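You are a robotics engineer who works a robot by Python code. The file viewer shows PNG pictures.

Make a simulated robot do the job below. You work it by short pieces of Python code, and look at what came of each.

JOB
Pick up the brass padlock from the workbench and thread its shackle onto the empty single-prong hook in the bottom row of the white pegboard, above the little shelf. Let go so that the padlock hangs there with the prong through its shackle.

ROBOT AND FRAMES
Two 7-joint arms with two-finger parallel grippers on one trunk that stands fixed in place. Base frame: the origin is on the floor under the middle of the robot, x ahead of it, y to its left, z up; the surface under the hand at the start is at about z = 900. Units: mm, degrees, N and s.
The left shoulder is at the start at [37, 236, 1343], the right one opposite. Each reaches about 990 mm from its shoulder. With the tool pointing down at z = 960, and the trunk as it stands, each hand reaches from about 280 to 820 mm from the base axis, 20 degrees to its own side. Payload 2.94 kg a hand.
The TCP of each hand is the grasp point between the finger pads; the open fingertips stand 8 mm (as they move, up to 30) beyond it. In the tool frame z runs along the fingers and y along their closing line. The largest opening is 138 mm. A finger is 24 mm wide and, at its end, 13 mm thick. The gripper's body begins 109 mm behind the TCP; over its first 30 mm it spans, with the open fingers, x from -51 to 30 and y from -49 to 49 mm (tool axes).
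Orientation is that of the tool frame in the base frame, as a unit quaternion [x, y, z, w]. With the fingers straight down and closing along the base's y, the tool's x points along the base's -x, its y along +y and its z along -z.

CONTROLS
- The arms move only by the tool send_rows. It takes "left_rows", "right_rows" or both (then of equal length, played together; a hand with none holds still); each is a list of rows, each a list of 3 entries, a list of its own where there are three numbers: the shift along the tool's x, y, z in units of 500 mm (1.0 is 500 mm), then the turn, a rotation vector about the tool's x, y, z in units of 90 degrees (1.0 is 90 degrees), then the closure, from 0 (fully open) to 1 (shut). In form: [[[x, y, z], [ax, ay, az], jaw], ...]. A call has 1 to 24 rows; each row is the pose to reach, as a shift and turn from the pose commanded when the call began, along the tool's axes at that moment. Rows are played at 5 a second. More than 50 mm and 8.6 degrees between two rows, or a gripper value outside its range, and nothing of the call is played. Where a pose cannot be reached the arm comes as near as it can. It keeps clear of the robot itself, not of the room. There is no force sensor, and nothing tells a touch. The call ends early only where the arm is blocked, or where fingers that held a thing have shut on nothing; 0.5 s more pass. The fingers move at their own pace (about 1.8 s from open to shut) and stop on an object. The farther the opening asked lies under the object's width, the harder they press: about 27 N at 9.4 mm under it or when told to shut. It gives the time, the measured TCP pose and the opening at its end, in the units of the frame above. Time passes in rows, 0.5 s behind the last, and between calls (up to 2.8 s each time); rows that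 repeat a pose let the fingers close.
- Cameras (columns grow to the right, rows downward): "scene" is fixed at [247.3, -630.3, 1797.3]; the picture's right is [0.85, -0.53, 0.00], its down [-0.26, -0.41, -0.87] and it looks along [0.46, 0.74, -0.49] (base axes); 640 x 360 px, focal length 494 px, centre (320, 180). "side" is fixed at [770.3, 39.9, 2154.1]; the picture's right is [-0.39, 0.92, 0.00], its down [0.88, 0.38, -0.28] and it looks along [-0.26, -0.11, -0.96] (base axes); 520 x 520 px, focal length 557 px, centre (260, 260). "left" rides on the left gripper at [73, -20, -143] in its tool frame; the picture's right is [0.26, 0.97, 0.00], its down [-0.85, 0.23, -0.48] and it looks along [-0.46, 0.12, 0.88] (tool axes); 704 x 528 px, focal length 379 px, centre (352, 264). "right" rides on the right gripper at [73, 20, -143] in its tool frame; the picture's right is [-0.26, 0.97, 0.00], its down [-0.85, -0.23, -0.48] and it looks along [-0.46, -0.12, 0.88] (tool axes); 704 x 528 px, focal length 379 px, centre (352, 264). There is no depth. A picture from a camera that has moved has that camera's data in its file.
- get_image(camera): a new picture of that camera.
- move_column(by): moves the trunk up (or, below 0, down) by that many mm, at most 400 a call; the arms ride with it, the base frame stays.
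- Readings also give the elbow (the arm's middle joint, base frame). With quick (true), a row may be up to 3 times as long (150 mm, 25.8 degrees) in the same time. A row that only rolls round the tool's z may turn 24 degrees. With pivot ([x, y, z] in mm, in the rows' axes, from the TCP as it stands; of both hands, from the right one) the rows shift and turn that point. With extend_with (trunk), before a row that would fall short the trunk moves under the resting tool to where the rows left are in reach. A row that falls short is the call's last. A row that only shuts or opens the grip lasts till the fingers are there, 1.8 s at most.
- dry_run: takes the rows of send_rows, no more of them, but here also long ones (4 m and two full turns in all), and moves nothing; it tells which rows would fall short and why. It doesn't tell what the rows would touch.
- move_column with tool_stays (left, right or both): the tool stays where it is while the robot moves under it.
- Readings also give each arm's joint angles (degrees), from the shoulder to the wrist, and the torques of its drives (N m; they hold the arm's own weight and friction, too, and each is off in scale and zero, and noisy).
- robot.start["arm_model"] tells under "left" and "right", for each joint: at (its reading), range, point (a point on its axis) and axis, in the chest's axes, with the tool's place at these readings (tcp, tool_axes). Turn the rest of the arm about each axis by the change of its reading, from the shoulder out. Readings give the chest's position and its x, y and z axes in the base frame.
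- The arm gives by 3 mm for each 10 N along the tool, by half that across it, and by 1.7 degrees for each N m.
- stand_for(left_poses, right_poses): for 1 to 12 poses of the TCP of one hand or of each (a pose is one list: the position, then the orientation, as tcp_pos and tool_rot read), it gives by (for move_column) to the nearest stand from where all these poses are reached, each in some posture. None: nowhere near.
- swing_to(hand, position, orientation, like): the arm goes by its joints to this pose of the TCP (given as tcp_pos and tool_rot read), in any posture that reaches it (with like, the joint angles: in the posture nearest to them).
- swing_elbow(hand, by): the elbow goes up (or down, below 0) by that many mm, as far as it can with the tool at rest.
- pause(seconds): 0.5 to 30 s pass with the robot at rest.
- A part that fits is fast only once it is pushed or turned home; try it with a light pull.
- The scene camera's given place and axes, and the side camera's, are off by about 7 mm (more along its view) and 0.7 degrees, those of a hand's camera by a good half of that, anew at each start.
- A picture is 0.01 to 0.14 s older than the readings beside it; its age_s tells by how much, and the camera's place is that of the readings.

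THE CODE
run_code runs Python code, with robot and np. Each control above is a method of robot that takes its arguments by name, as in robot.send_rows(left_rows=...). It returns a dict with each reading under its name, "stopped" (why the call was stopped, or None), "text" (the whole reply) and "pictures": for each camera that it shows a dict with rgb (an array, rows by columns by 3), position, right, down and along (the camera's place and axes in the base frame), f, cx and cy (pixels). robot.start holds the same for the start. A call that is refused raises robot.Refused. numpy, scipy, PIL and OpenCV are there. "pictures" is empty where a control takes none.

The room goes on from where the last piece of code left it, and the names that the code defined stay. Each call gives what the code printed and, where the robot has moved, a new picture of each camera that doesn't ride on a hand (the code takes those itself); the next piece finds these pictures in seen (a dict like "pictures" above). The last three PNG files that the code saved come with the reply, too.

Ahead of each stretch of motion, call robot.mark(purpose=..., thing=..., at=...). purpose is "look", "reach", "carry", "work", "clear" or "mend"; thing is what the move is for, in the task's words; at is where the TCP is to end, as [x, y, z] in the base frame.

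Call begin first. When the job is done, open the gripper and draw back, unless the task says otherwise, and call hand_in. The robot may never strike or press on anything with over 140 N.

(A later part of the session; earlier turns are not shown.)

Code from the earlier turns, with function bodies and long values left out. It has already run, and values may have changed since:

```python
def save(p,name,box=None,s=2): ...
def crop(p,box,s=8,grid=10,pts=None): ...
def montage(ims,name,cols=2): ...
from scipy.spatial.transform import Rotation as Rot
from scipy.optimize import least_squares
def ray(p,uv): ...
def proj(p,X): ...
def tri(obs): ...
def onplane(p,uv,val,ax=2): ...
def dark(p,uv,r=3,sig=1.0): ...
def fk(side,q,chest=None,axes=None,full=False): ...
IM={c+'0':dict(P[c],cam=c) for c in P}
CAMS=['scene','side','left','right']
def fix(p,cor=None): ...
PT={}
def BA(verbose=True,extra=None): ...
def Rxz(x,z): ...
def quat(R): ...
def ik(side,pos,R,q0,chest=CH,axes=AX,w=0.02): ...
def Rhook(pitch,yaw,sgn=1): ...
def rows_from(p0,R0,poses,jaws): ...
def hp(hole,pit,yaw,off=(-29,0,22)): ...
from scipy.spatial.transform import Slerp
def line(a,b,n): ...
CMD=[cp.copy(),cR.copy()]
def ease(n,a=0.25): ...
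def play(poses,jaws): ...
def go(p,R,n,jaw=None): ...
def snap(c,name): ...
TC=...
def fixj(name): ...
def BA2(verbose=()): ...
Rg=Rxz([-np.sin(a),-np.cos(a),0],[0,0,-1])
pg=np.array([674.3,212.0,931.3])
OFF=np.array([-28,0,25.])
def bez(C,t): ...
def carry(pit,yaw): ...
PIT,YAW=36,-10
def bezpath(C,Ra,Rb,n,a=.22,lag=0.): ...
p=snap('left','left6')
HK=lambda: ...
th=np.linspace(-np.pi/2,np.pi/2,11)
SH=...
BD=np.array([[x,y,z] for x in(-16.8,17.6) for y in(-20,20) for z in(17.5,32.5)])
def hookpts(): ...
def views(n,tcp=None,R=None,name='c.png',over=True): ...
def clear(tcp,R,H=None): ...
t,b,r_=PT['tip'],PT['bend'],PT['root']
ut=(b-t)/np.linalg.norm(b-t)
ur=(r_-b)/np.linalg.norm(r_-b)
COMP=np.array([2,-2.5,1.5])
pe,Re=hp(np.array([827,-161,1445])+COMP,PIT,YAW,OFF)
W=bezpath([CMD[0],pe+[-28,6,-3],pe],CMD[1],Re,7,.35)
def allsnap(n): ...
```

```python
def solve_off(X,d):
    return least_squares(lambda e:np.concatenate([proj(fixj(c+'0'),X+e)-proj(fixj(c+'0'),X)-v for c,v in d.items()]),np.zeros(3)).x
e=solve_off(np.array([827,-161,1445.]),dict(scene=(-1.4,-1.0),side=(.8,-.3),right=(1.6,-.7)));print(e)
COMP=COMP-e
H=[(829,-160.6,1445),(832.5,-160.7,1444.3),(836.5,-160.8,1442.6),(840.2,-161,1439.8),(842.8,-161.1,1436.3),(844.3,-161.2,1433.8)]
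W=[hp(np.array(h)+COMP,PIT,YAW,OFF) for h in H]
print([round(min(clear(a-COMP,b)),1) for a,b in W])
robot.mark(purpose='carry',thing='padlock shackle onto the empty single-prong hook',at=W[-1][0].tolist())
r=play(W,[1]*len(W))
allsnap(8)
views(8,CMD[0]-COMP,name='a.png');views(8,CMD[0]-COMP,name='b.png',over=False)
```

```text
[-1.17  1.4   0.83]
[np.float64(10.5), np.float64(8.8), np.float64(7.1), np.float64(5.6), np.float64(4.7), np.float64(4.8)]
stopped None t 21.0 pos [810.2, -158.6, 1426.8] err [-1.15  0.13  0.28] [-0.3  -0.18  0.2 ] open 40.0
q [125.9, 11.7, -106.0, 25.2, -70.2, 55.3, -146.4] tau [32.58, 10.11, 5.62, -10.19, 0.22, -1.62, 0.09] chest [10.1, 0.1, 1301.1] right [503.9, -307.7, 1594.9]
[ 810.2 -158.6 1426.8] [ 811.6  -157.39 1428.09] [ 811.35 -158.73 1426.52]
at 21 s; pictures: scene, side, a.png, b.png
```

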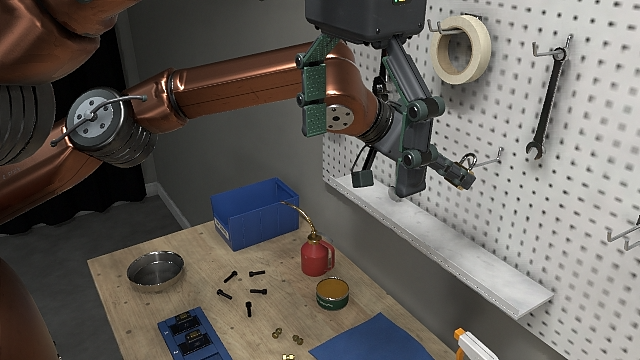

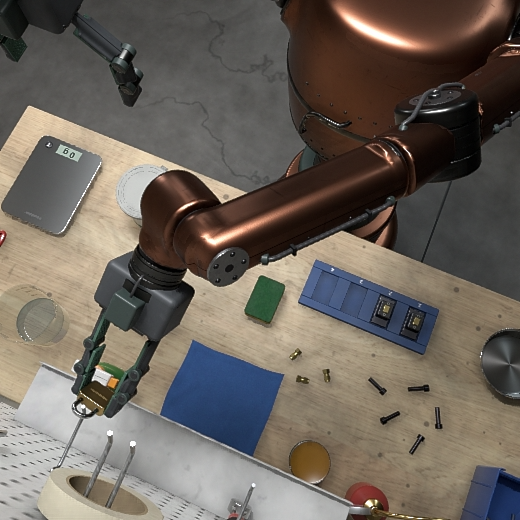

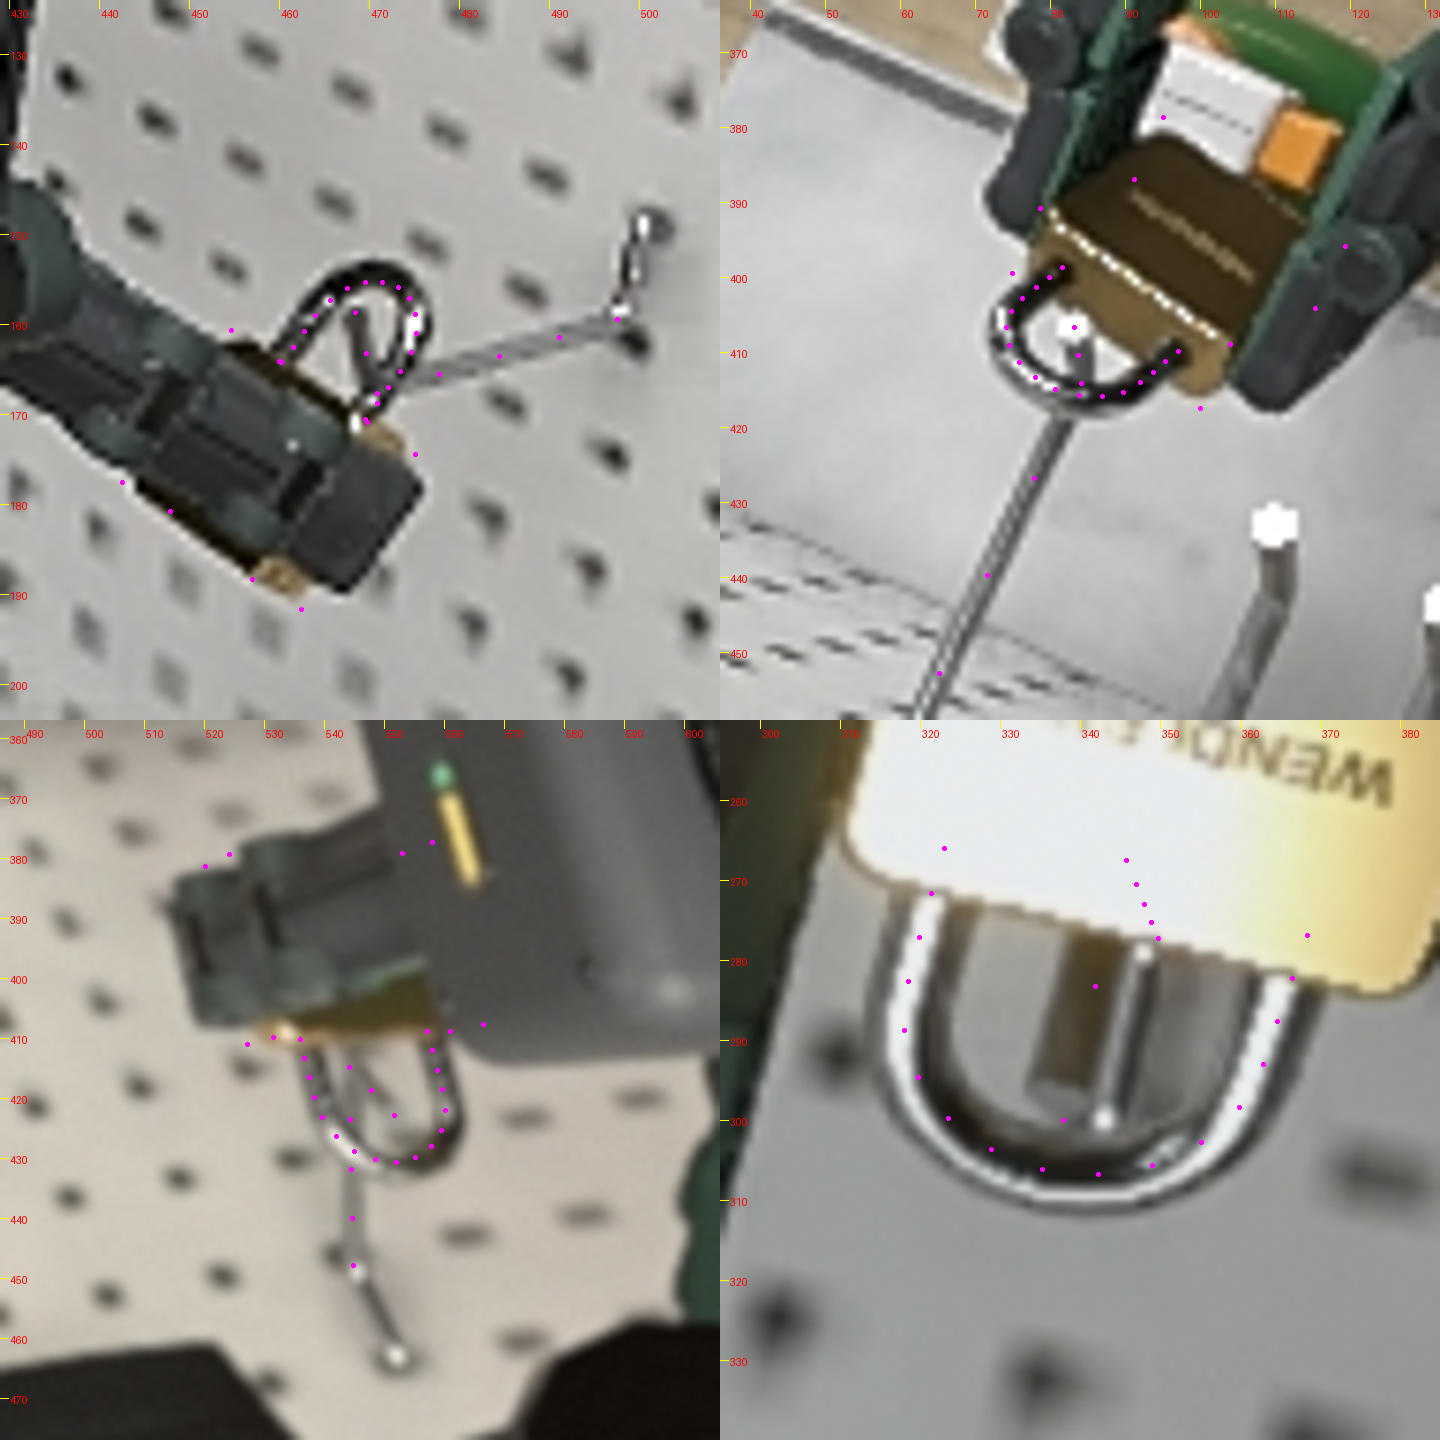

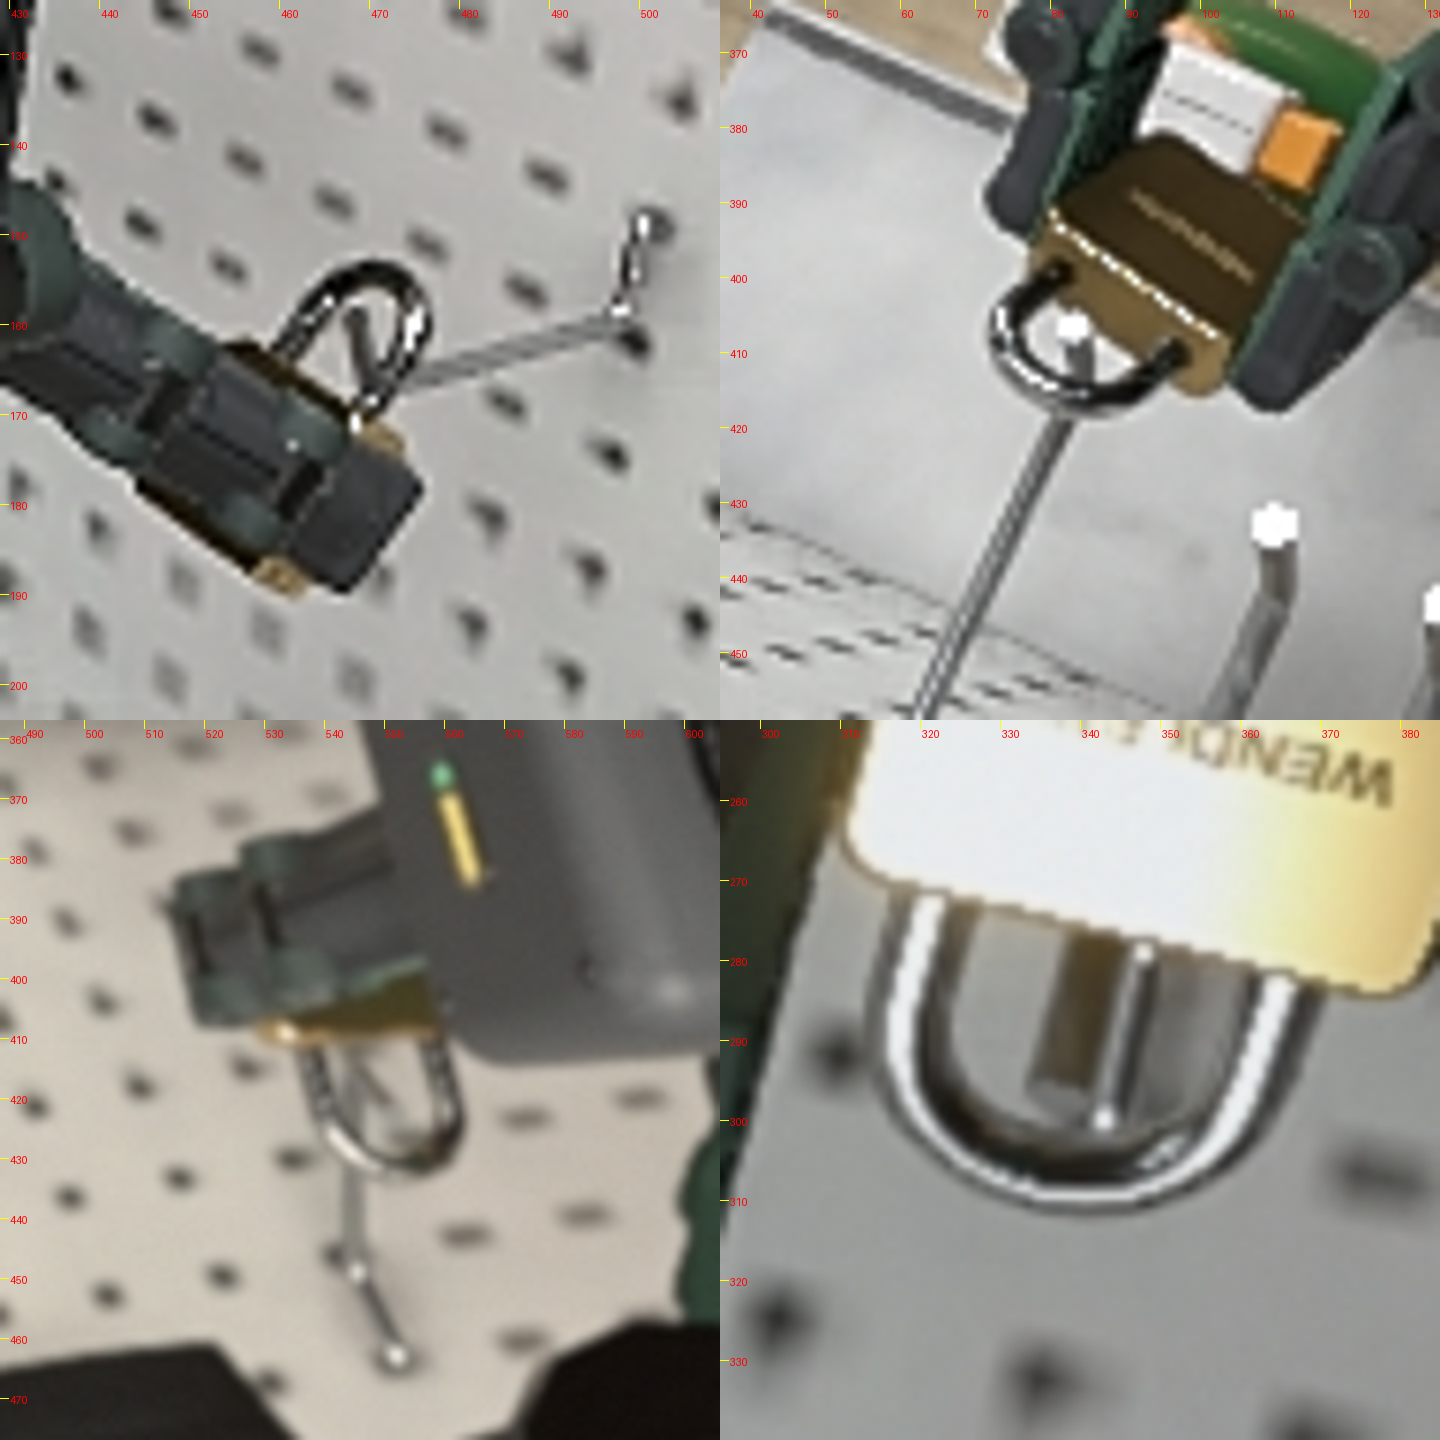

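```python
COMP=COMP+[-.2,.2,-1.0]
H=[(845.9,1431.2,36),(848,1427.8,35.5),(850.3,1424.8,34.5),(852.8,1422.7,32.5),(855.5,1421.6,29.5),(858.5,1421,26),(862,1420.7,22.5),(865.5,1420.6,19),(869,1420.5,15.5),(872.5,1420.2,12),(876,1419.6,8.5),(879,1418.5,5.5),(881,1417,3),(882,1415.5,2)]
W=[hp(np.array([x,-161.45,z])+COMP,pt,-10+6*(36-pt)/34,OFF) for x,z,pt in H]
print([round(float(min(clear(a-COMP,b))),1) for a,b in W])
back=(W[-1][0]-W[-1][1][:,2]*130,W[-1][1])
d=robot.dry_run(left_rows=rows_from(CMD[0],CMD[1],W+[back],[1]*(len(W)+1)))['text'];print(d)
if 'every row' in d:
    robot.mark(purpose='carry',thing='padlock shackle onto the empty single-prong hook',at=W[-1][0].tolist())
    r=play(W,[1]*len(W))
    allsnap(9)
    views(9,CMD[0]-COMP,name='a.png');views(9,CMD[0]-COMP,name='b.png',over=False)
    save(IM['left9'],'c.png',s=2)
```

```text
[4.5, 5.4, 6.0, 6.7, 6.1, 5.9, 5.6, 6.3, 6.6, 6.5, 6.2, 5.3, 3.8, 2.4]
every row is in reach
stopped None t 24.4 pos [859.2, -163.0, 1388.8] err [0.13 0.34 0.74] [ 0.02  0.19 -0.13] open 40.0
q [129.0, 3.3, -128.8, 42.2, -118.5, 39.2, -76.4] tau [32.66, 10.73, 2.27, -14.08, -1.87, 0.7, 0.06] chest [9.9, -0.6, 1302.4] right [503.0, -306.2, 1596.1]
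[ 859.2 -163.  1388.8] [ 858.07 -162.54 1390.69] [ 859.07 -163.34 1388.06]
at 24 s; pictures: scene, side, a.png, b.png, c.png
```

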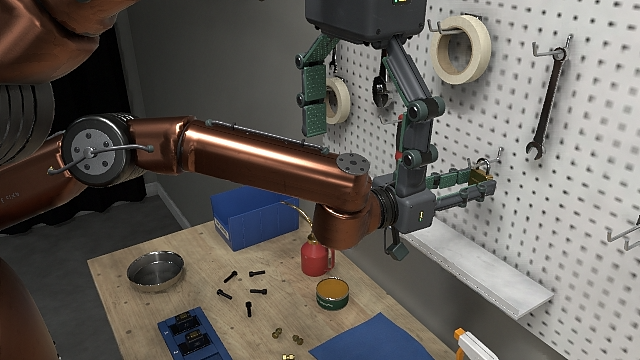

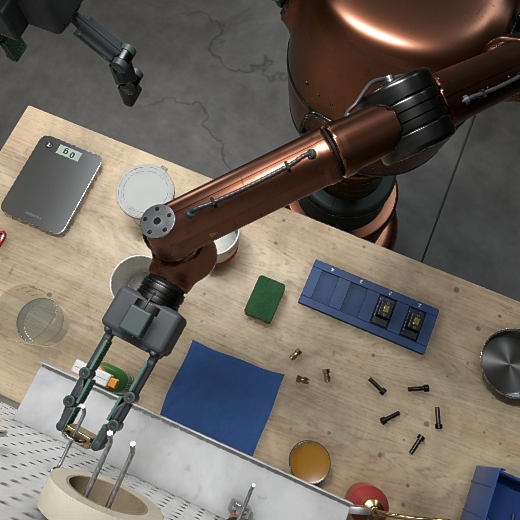

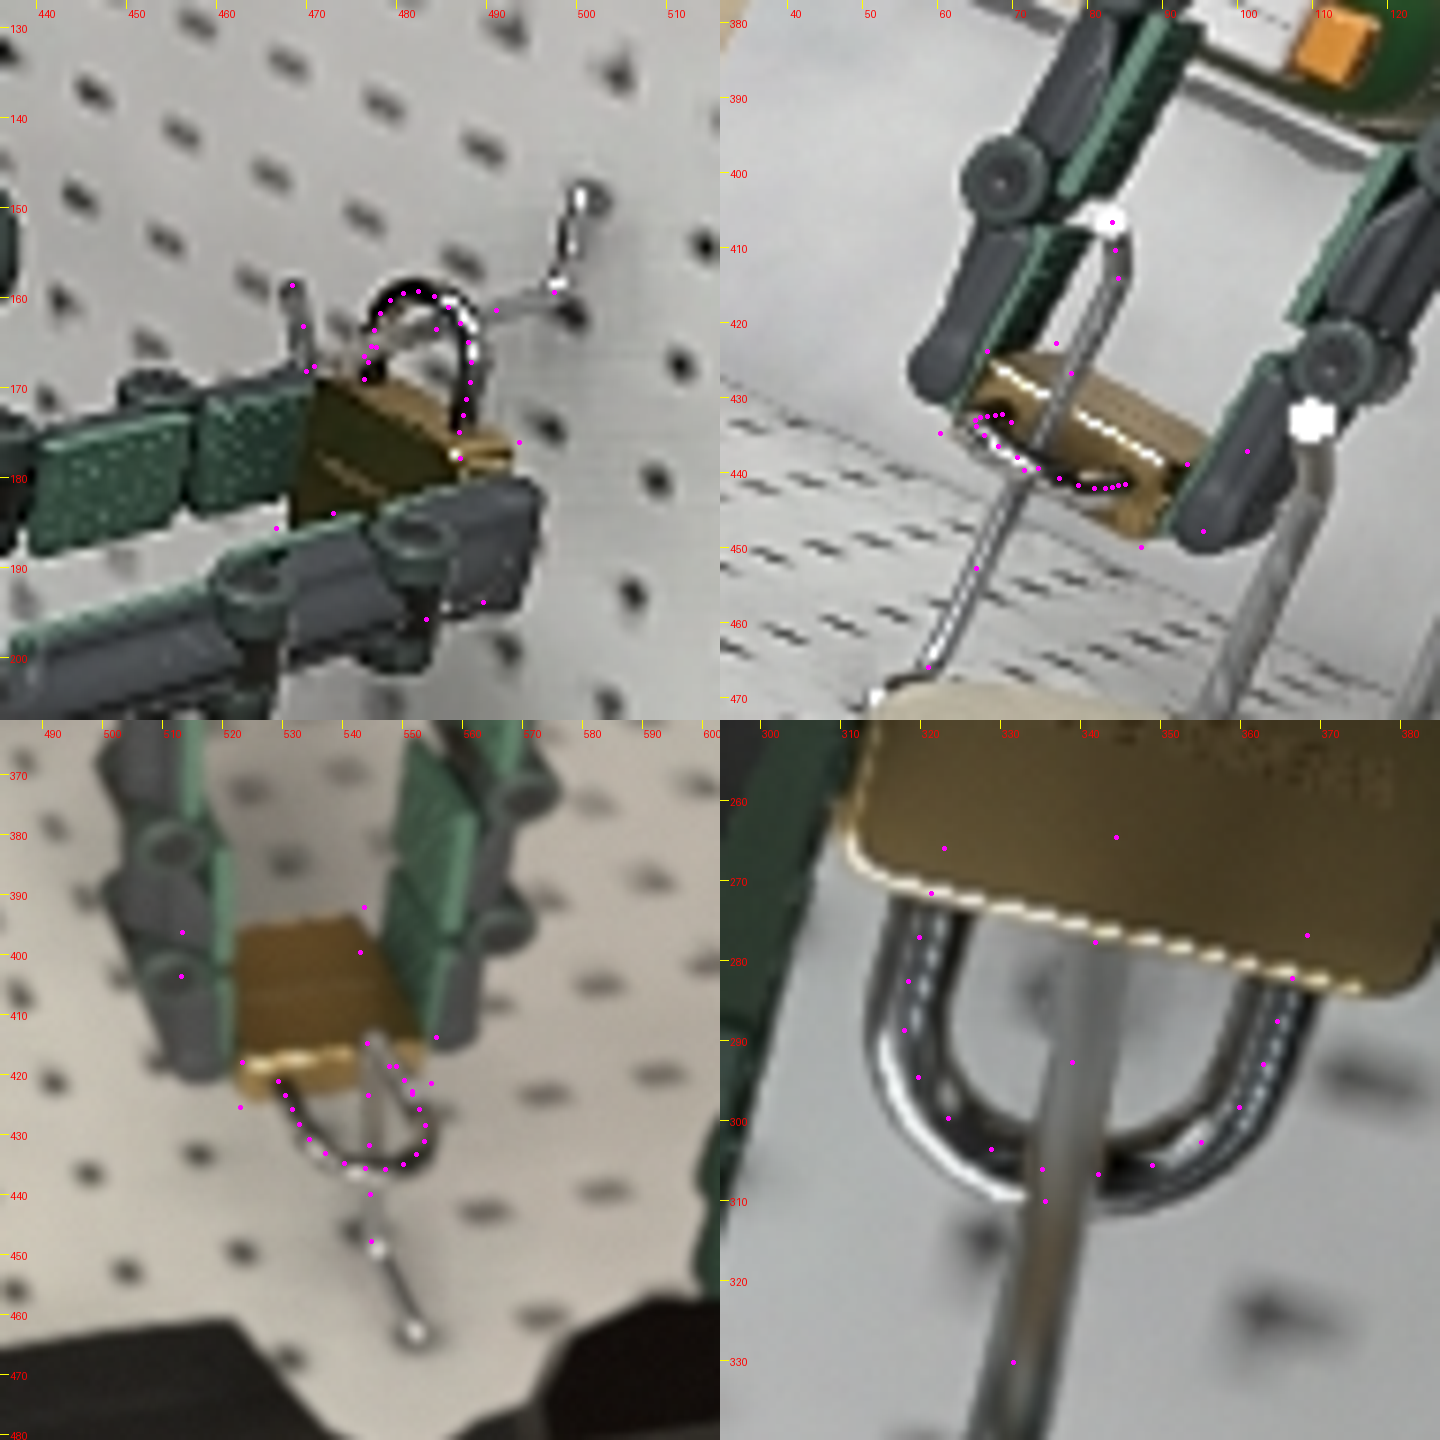

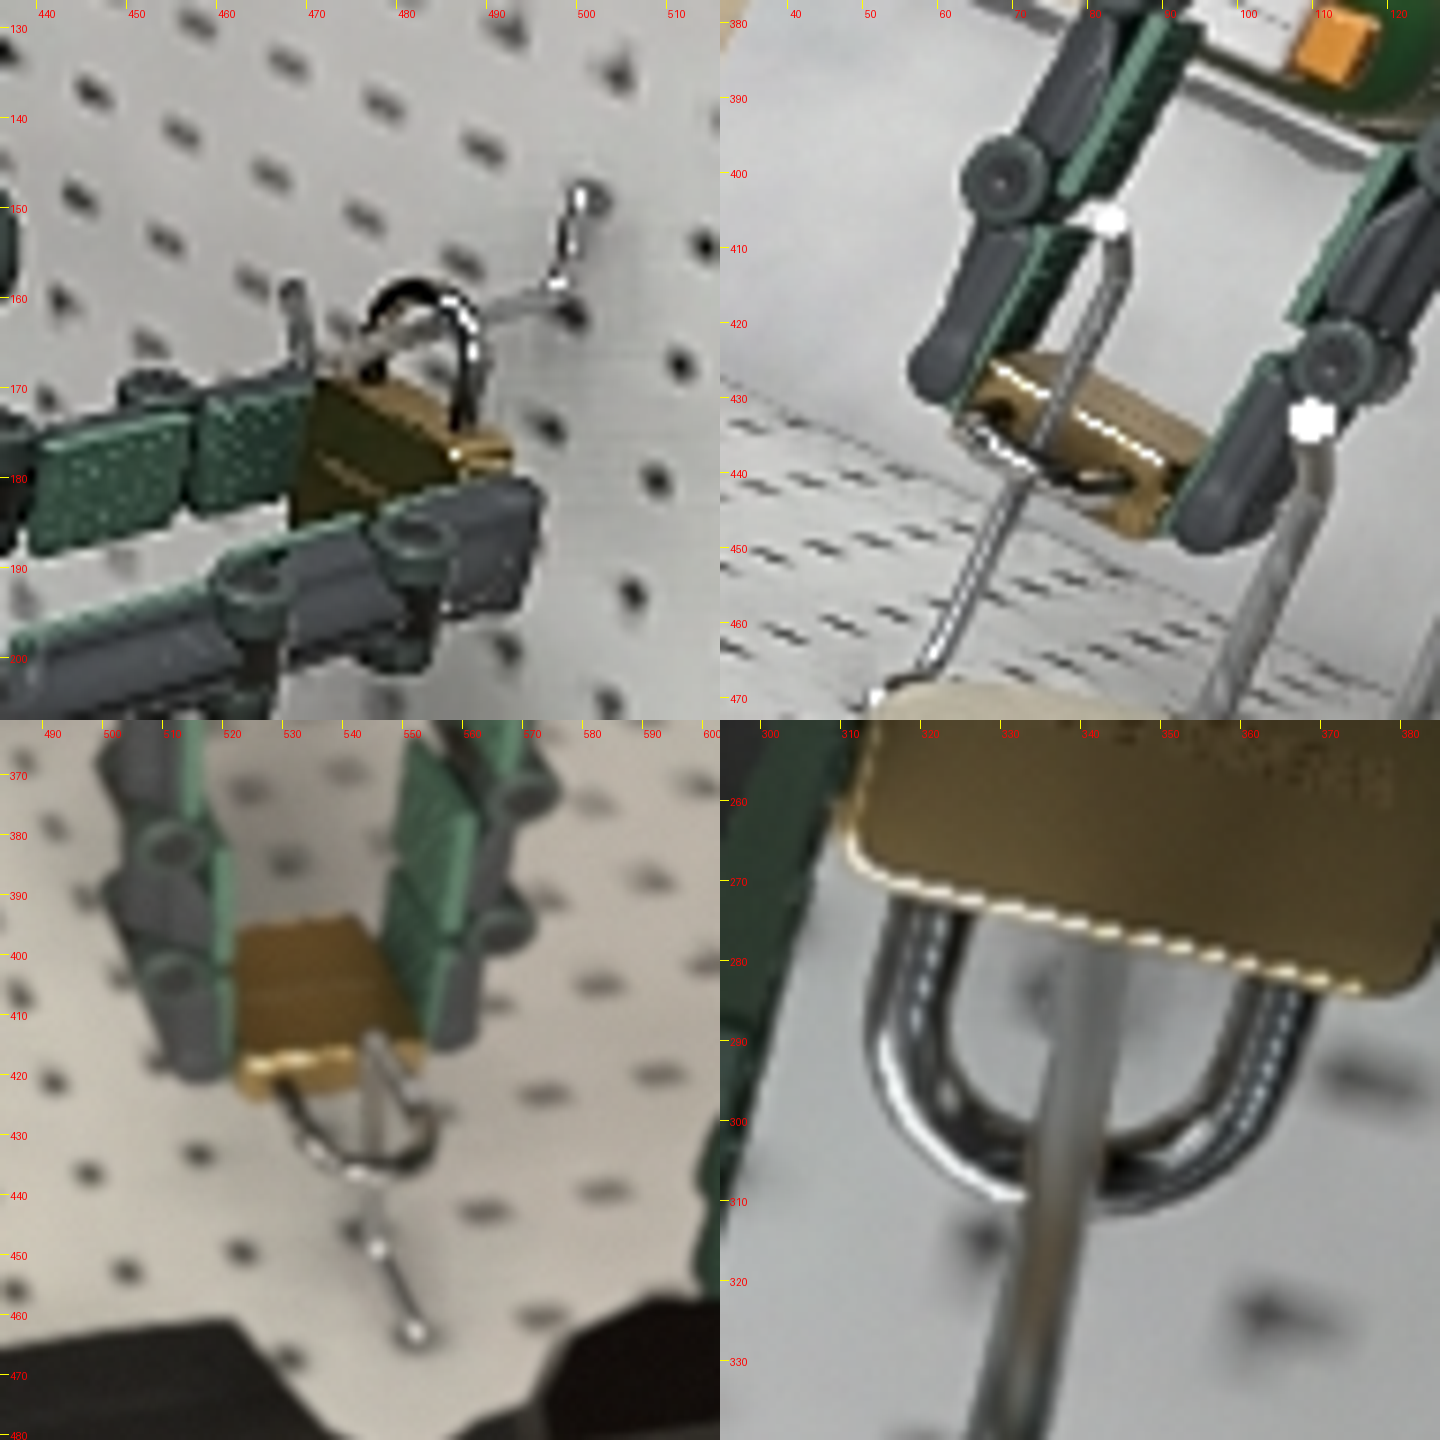

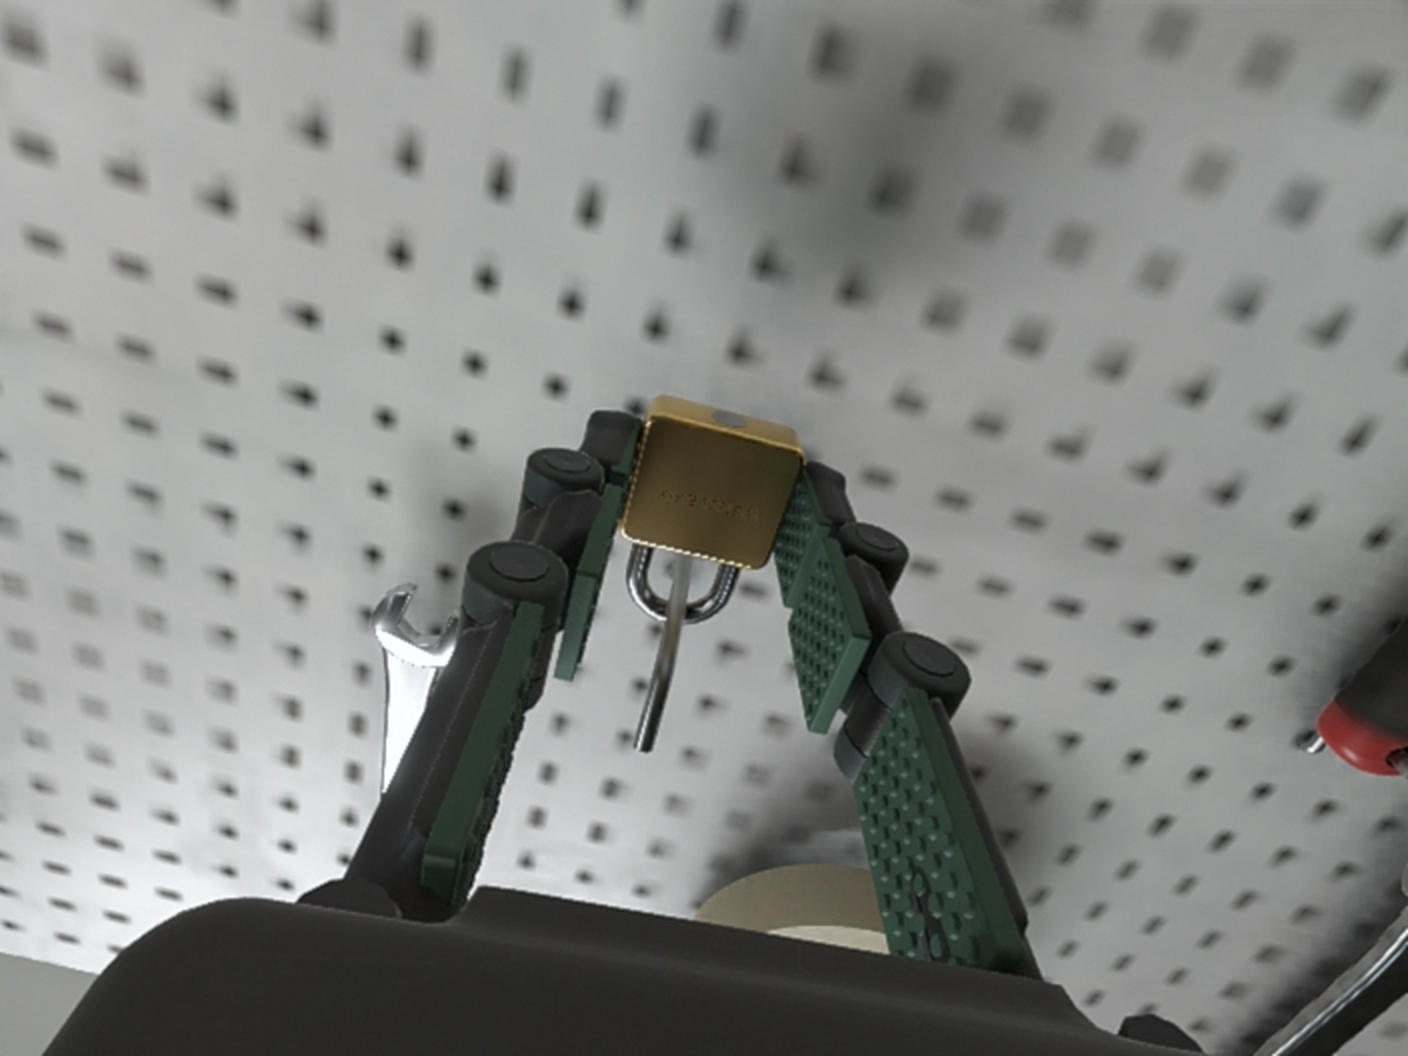

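```python
ps=CMD[0]+[0,0,-2.2];Rs=CMD[1]
robot.mark(purpose='carry',thing='padlock shackle onto the empty single-prong hook',at=ps.tolist())
r=play([(ps,Rs)],[1])
pb=ps-Rs[:,2]*150+[0,10,-5]
robot.mark(purpose='clear',thing='brass padlock',at=pb.tolist())
Tt=np.clip(ease(8,.35),0,1)
r=play([(ps,Rs)]+[(ps+(pb-ps)*t,Rs) for t in Tt],[.5]*9)
allsnap(10)
views(10,ps-COMP,name='a.png',over=False)
save(IM['left10'],'b.png',s=2)
save(IM['scene10'],'c.png',s=2.5)
```

```text
stopped None t 25.0 pos [857.3, -162.9, 1386.8] err [-1.77  0.44  0.94] [-0.15  0.03 -0.13] open 40.0
q [128.1, 4.1, -125.8, 42.6, -121.5, 40.6, -76.6] tau [29.61, 10.42, 3.74, -12.13, -1.3, 0.42, -0.01] chest [9.8, -0.5, 1302.3] right [502.9, -306.0, 1596.1]
stopped None t 28.0 pos [710.0, -141.4, 1386.3] err [0.47 1.48 0.2 ] [-0.15  0.03 -0.13] open 69.1
q [144.2, 13.6, -121.3, 83.2, -129.1, 59.2, -55.4] tau [24.89, 10.09, 4.51, -11.13, -1.77, 1.31, -0.01] chest [9.8, -0.6, 1302.2] right [502.8, -306.3, 1596.1]
[ 710.  -141.4 1386.3] [ 710.58 -142.24 1387.36] [ 709.53 -142.88 1386.1 ]
at 28 s; pictures: scene, side, a.png, b.png, c.png
```

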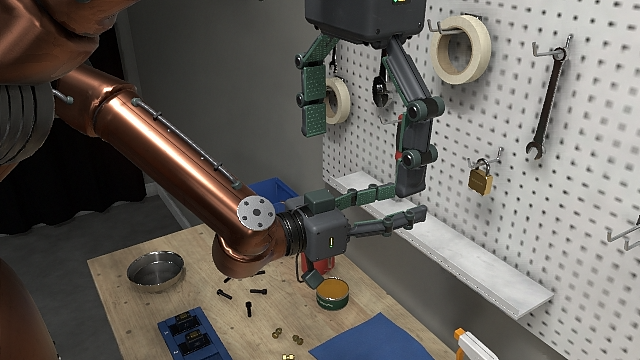

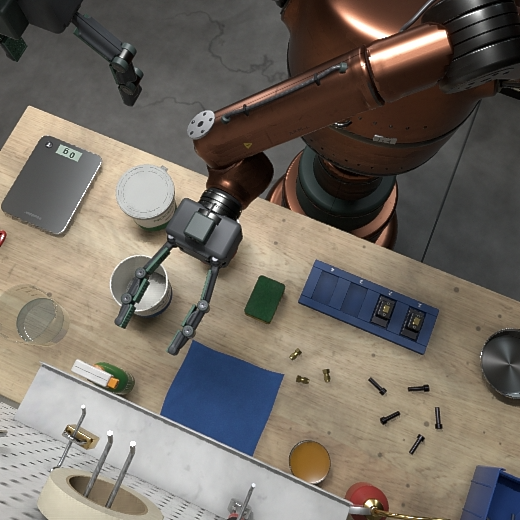

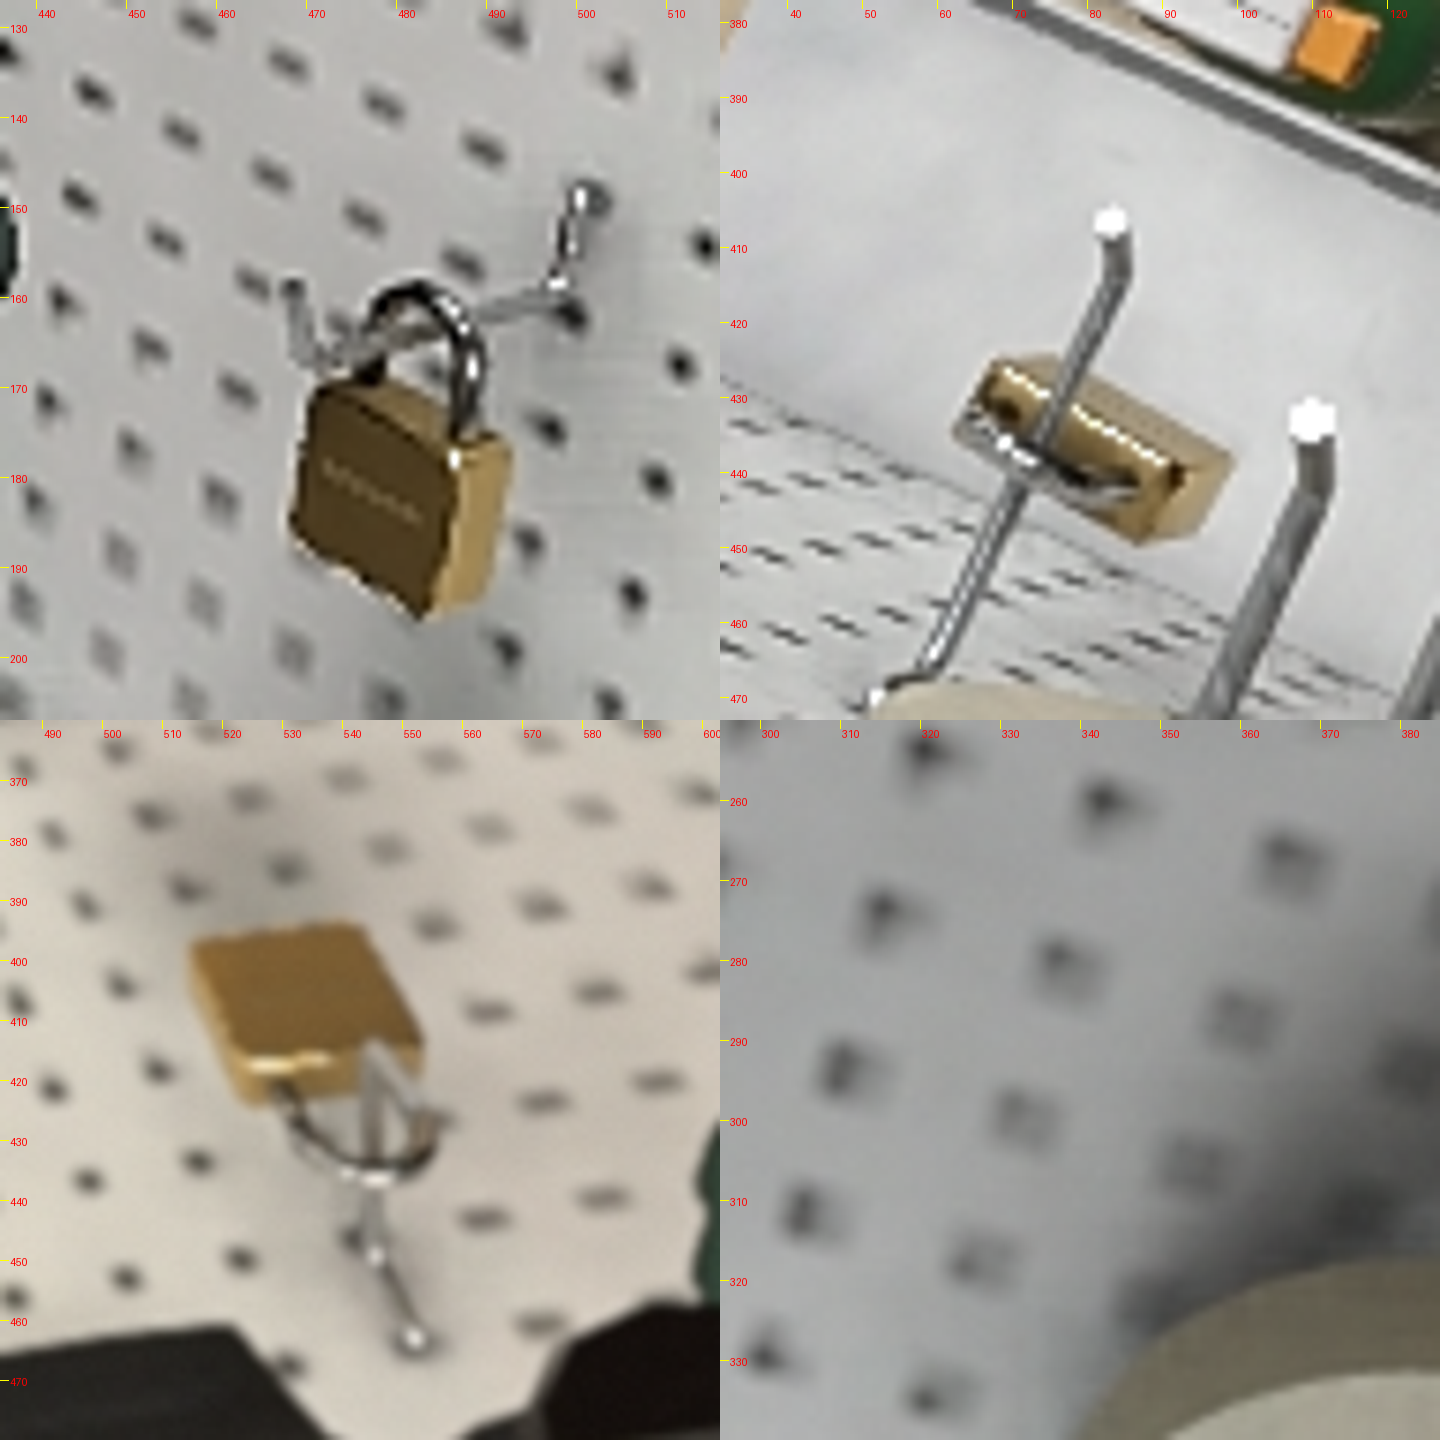

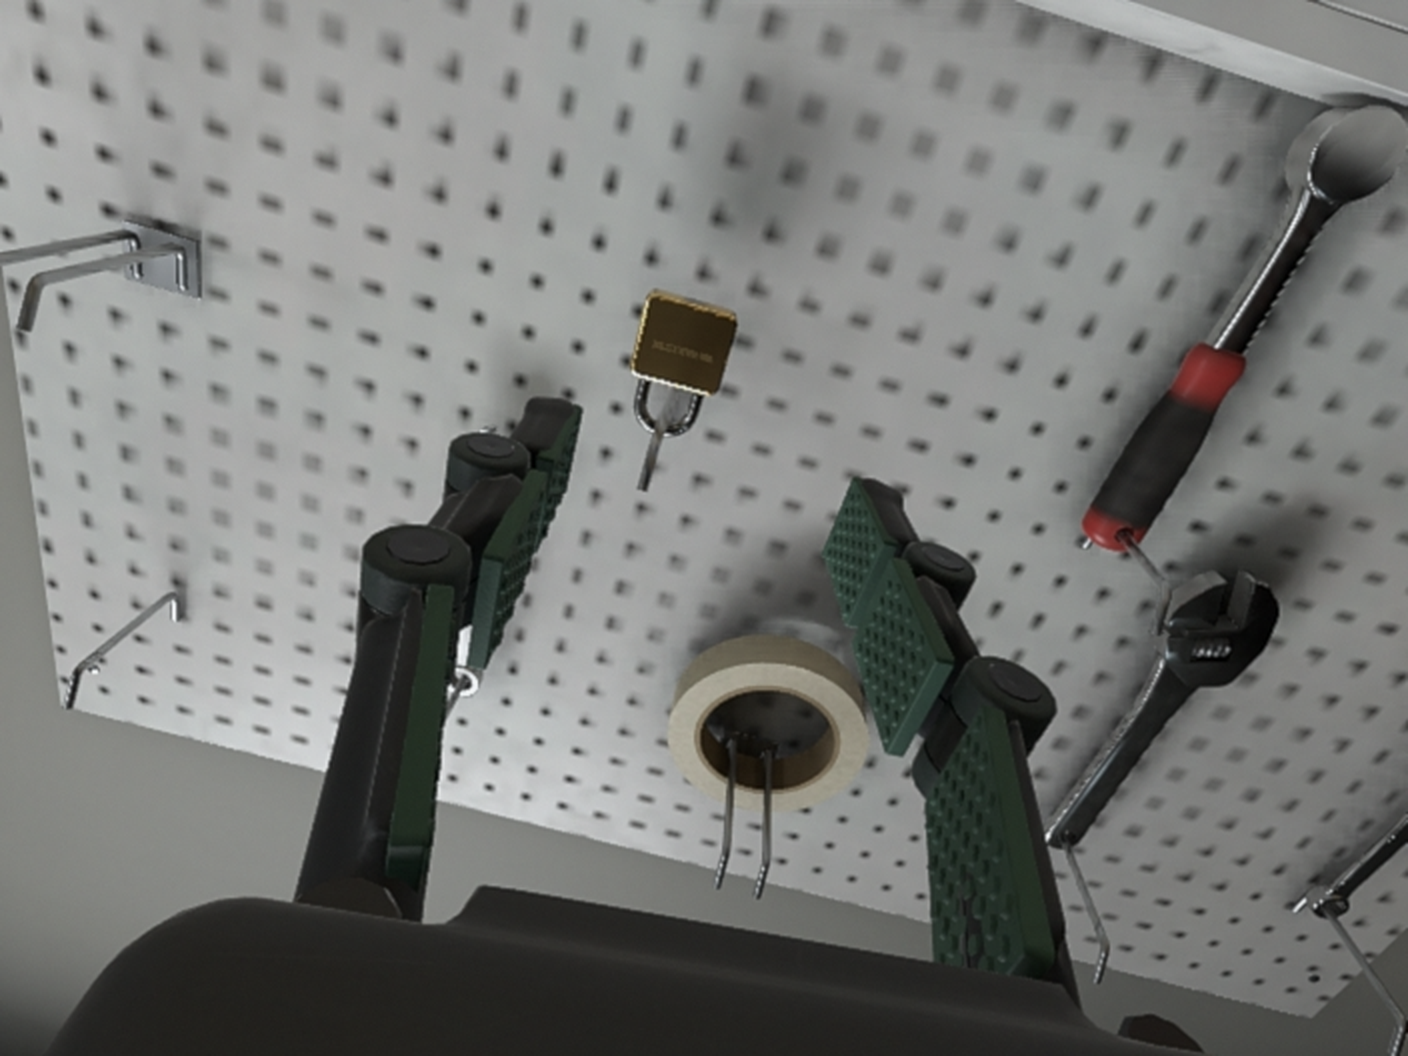

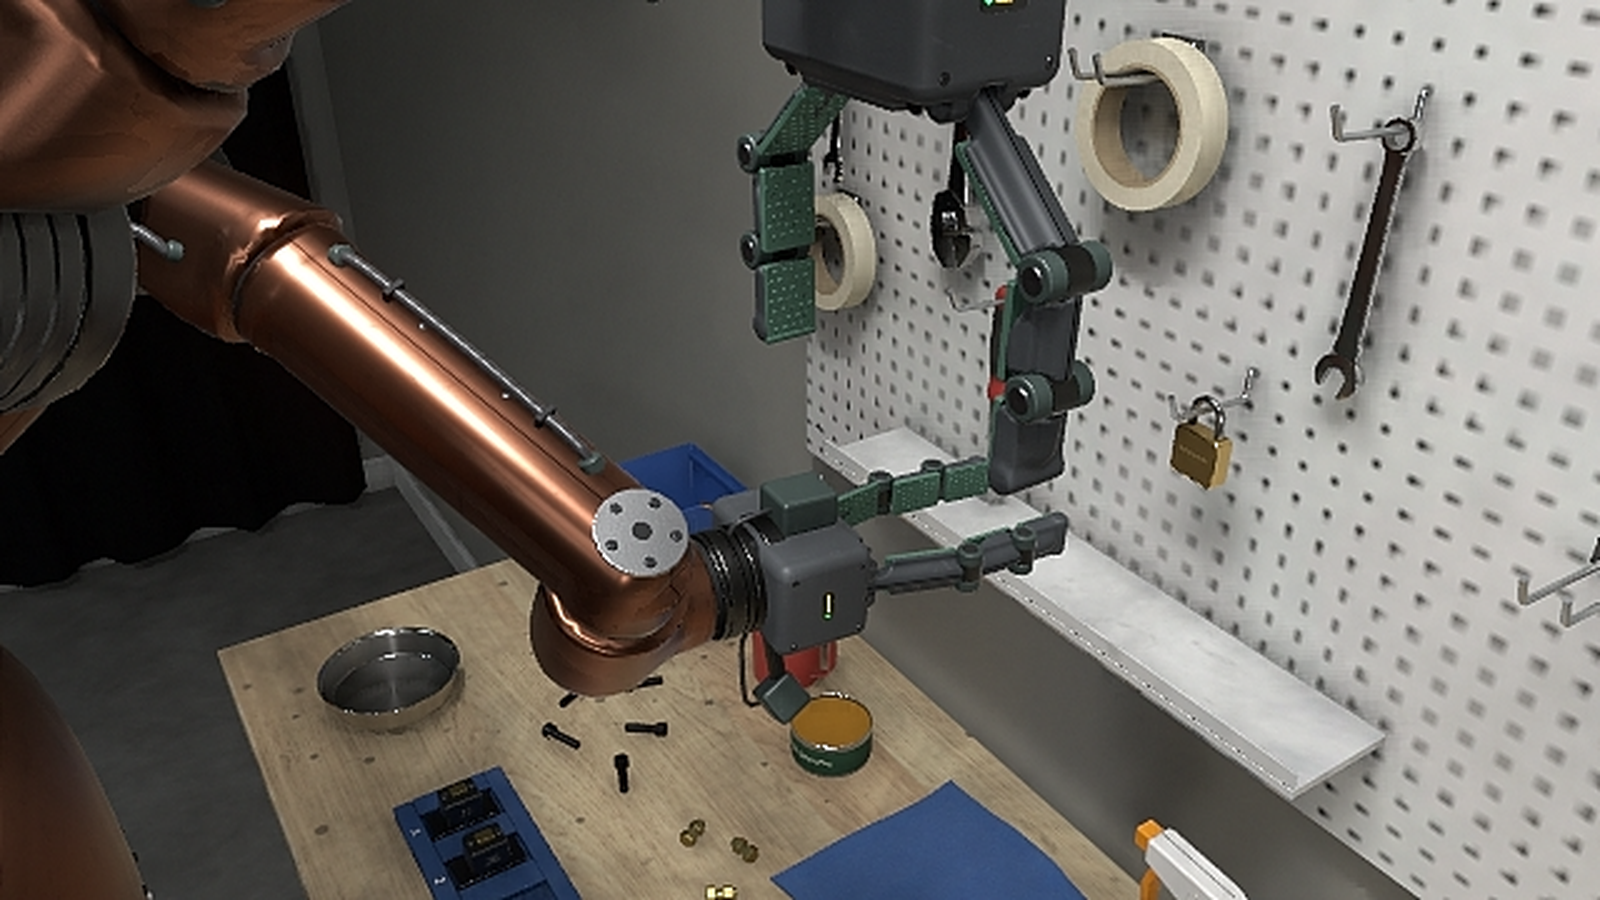

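Request:
hand_in()

```text
Handed in.
```

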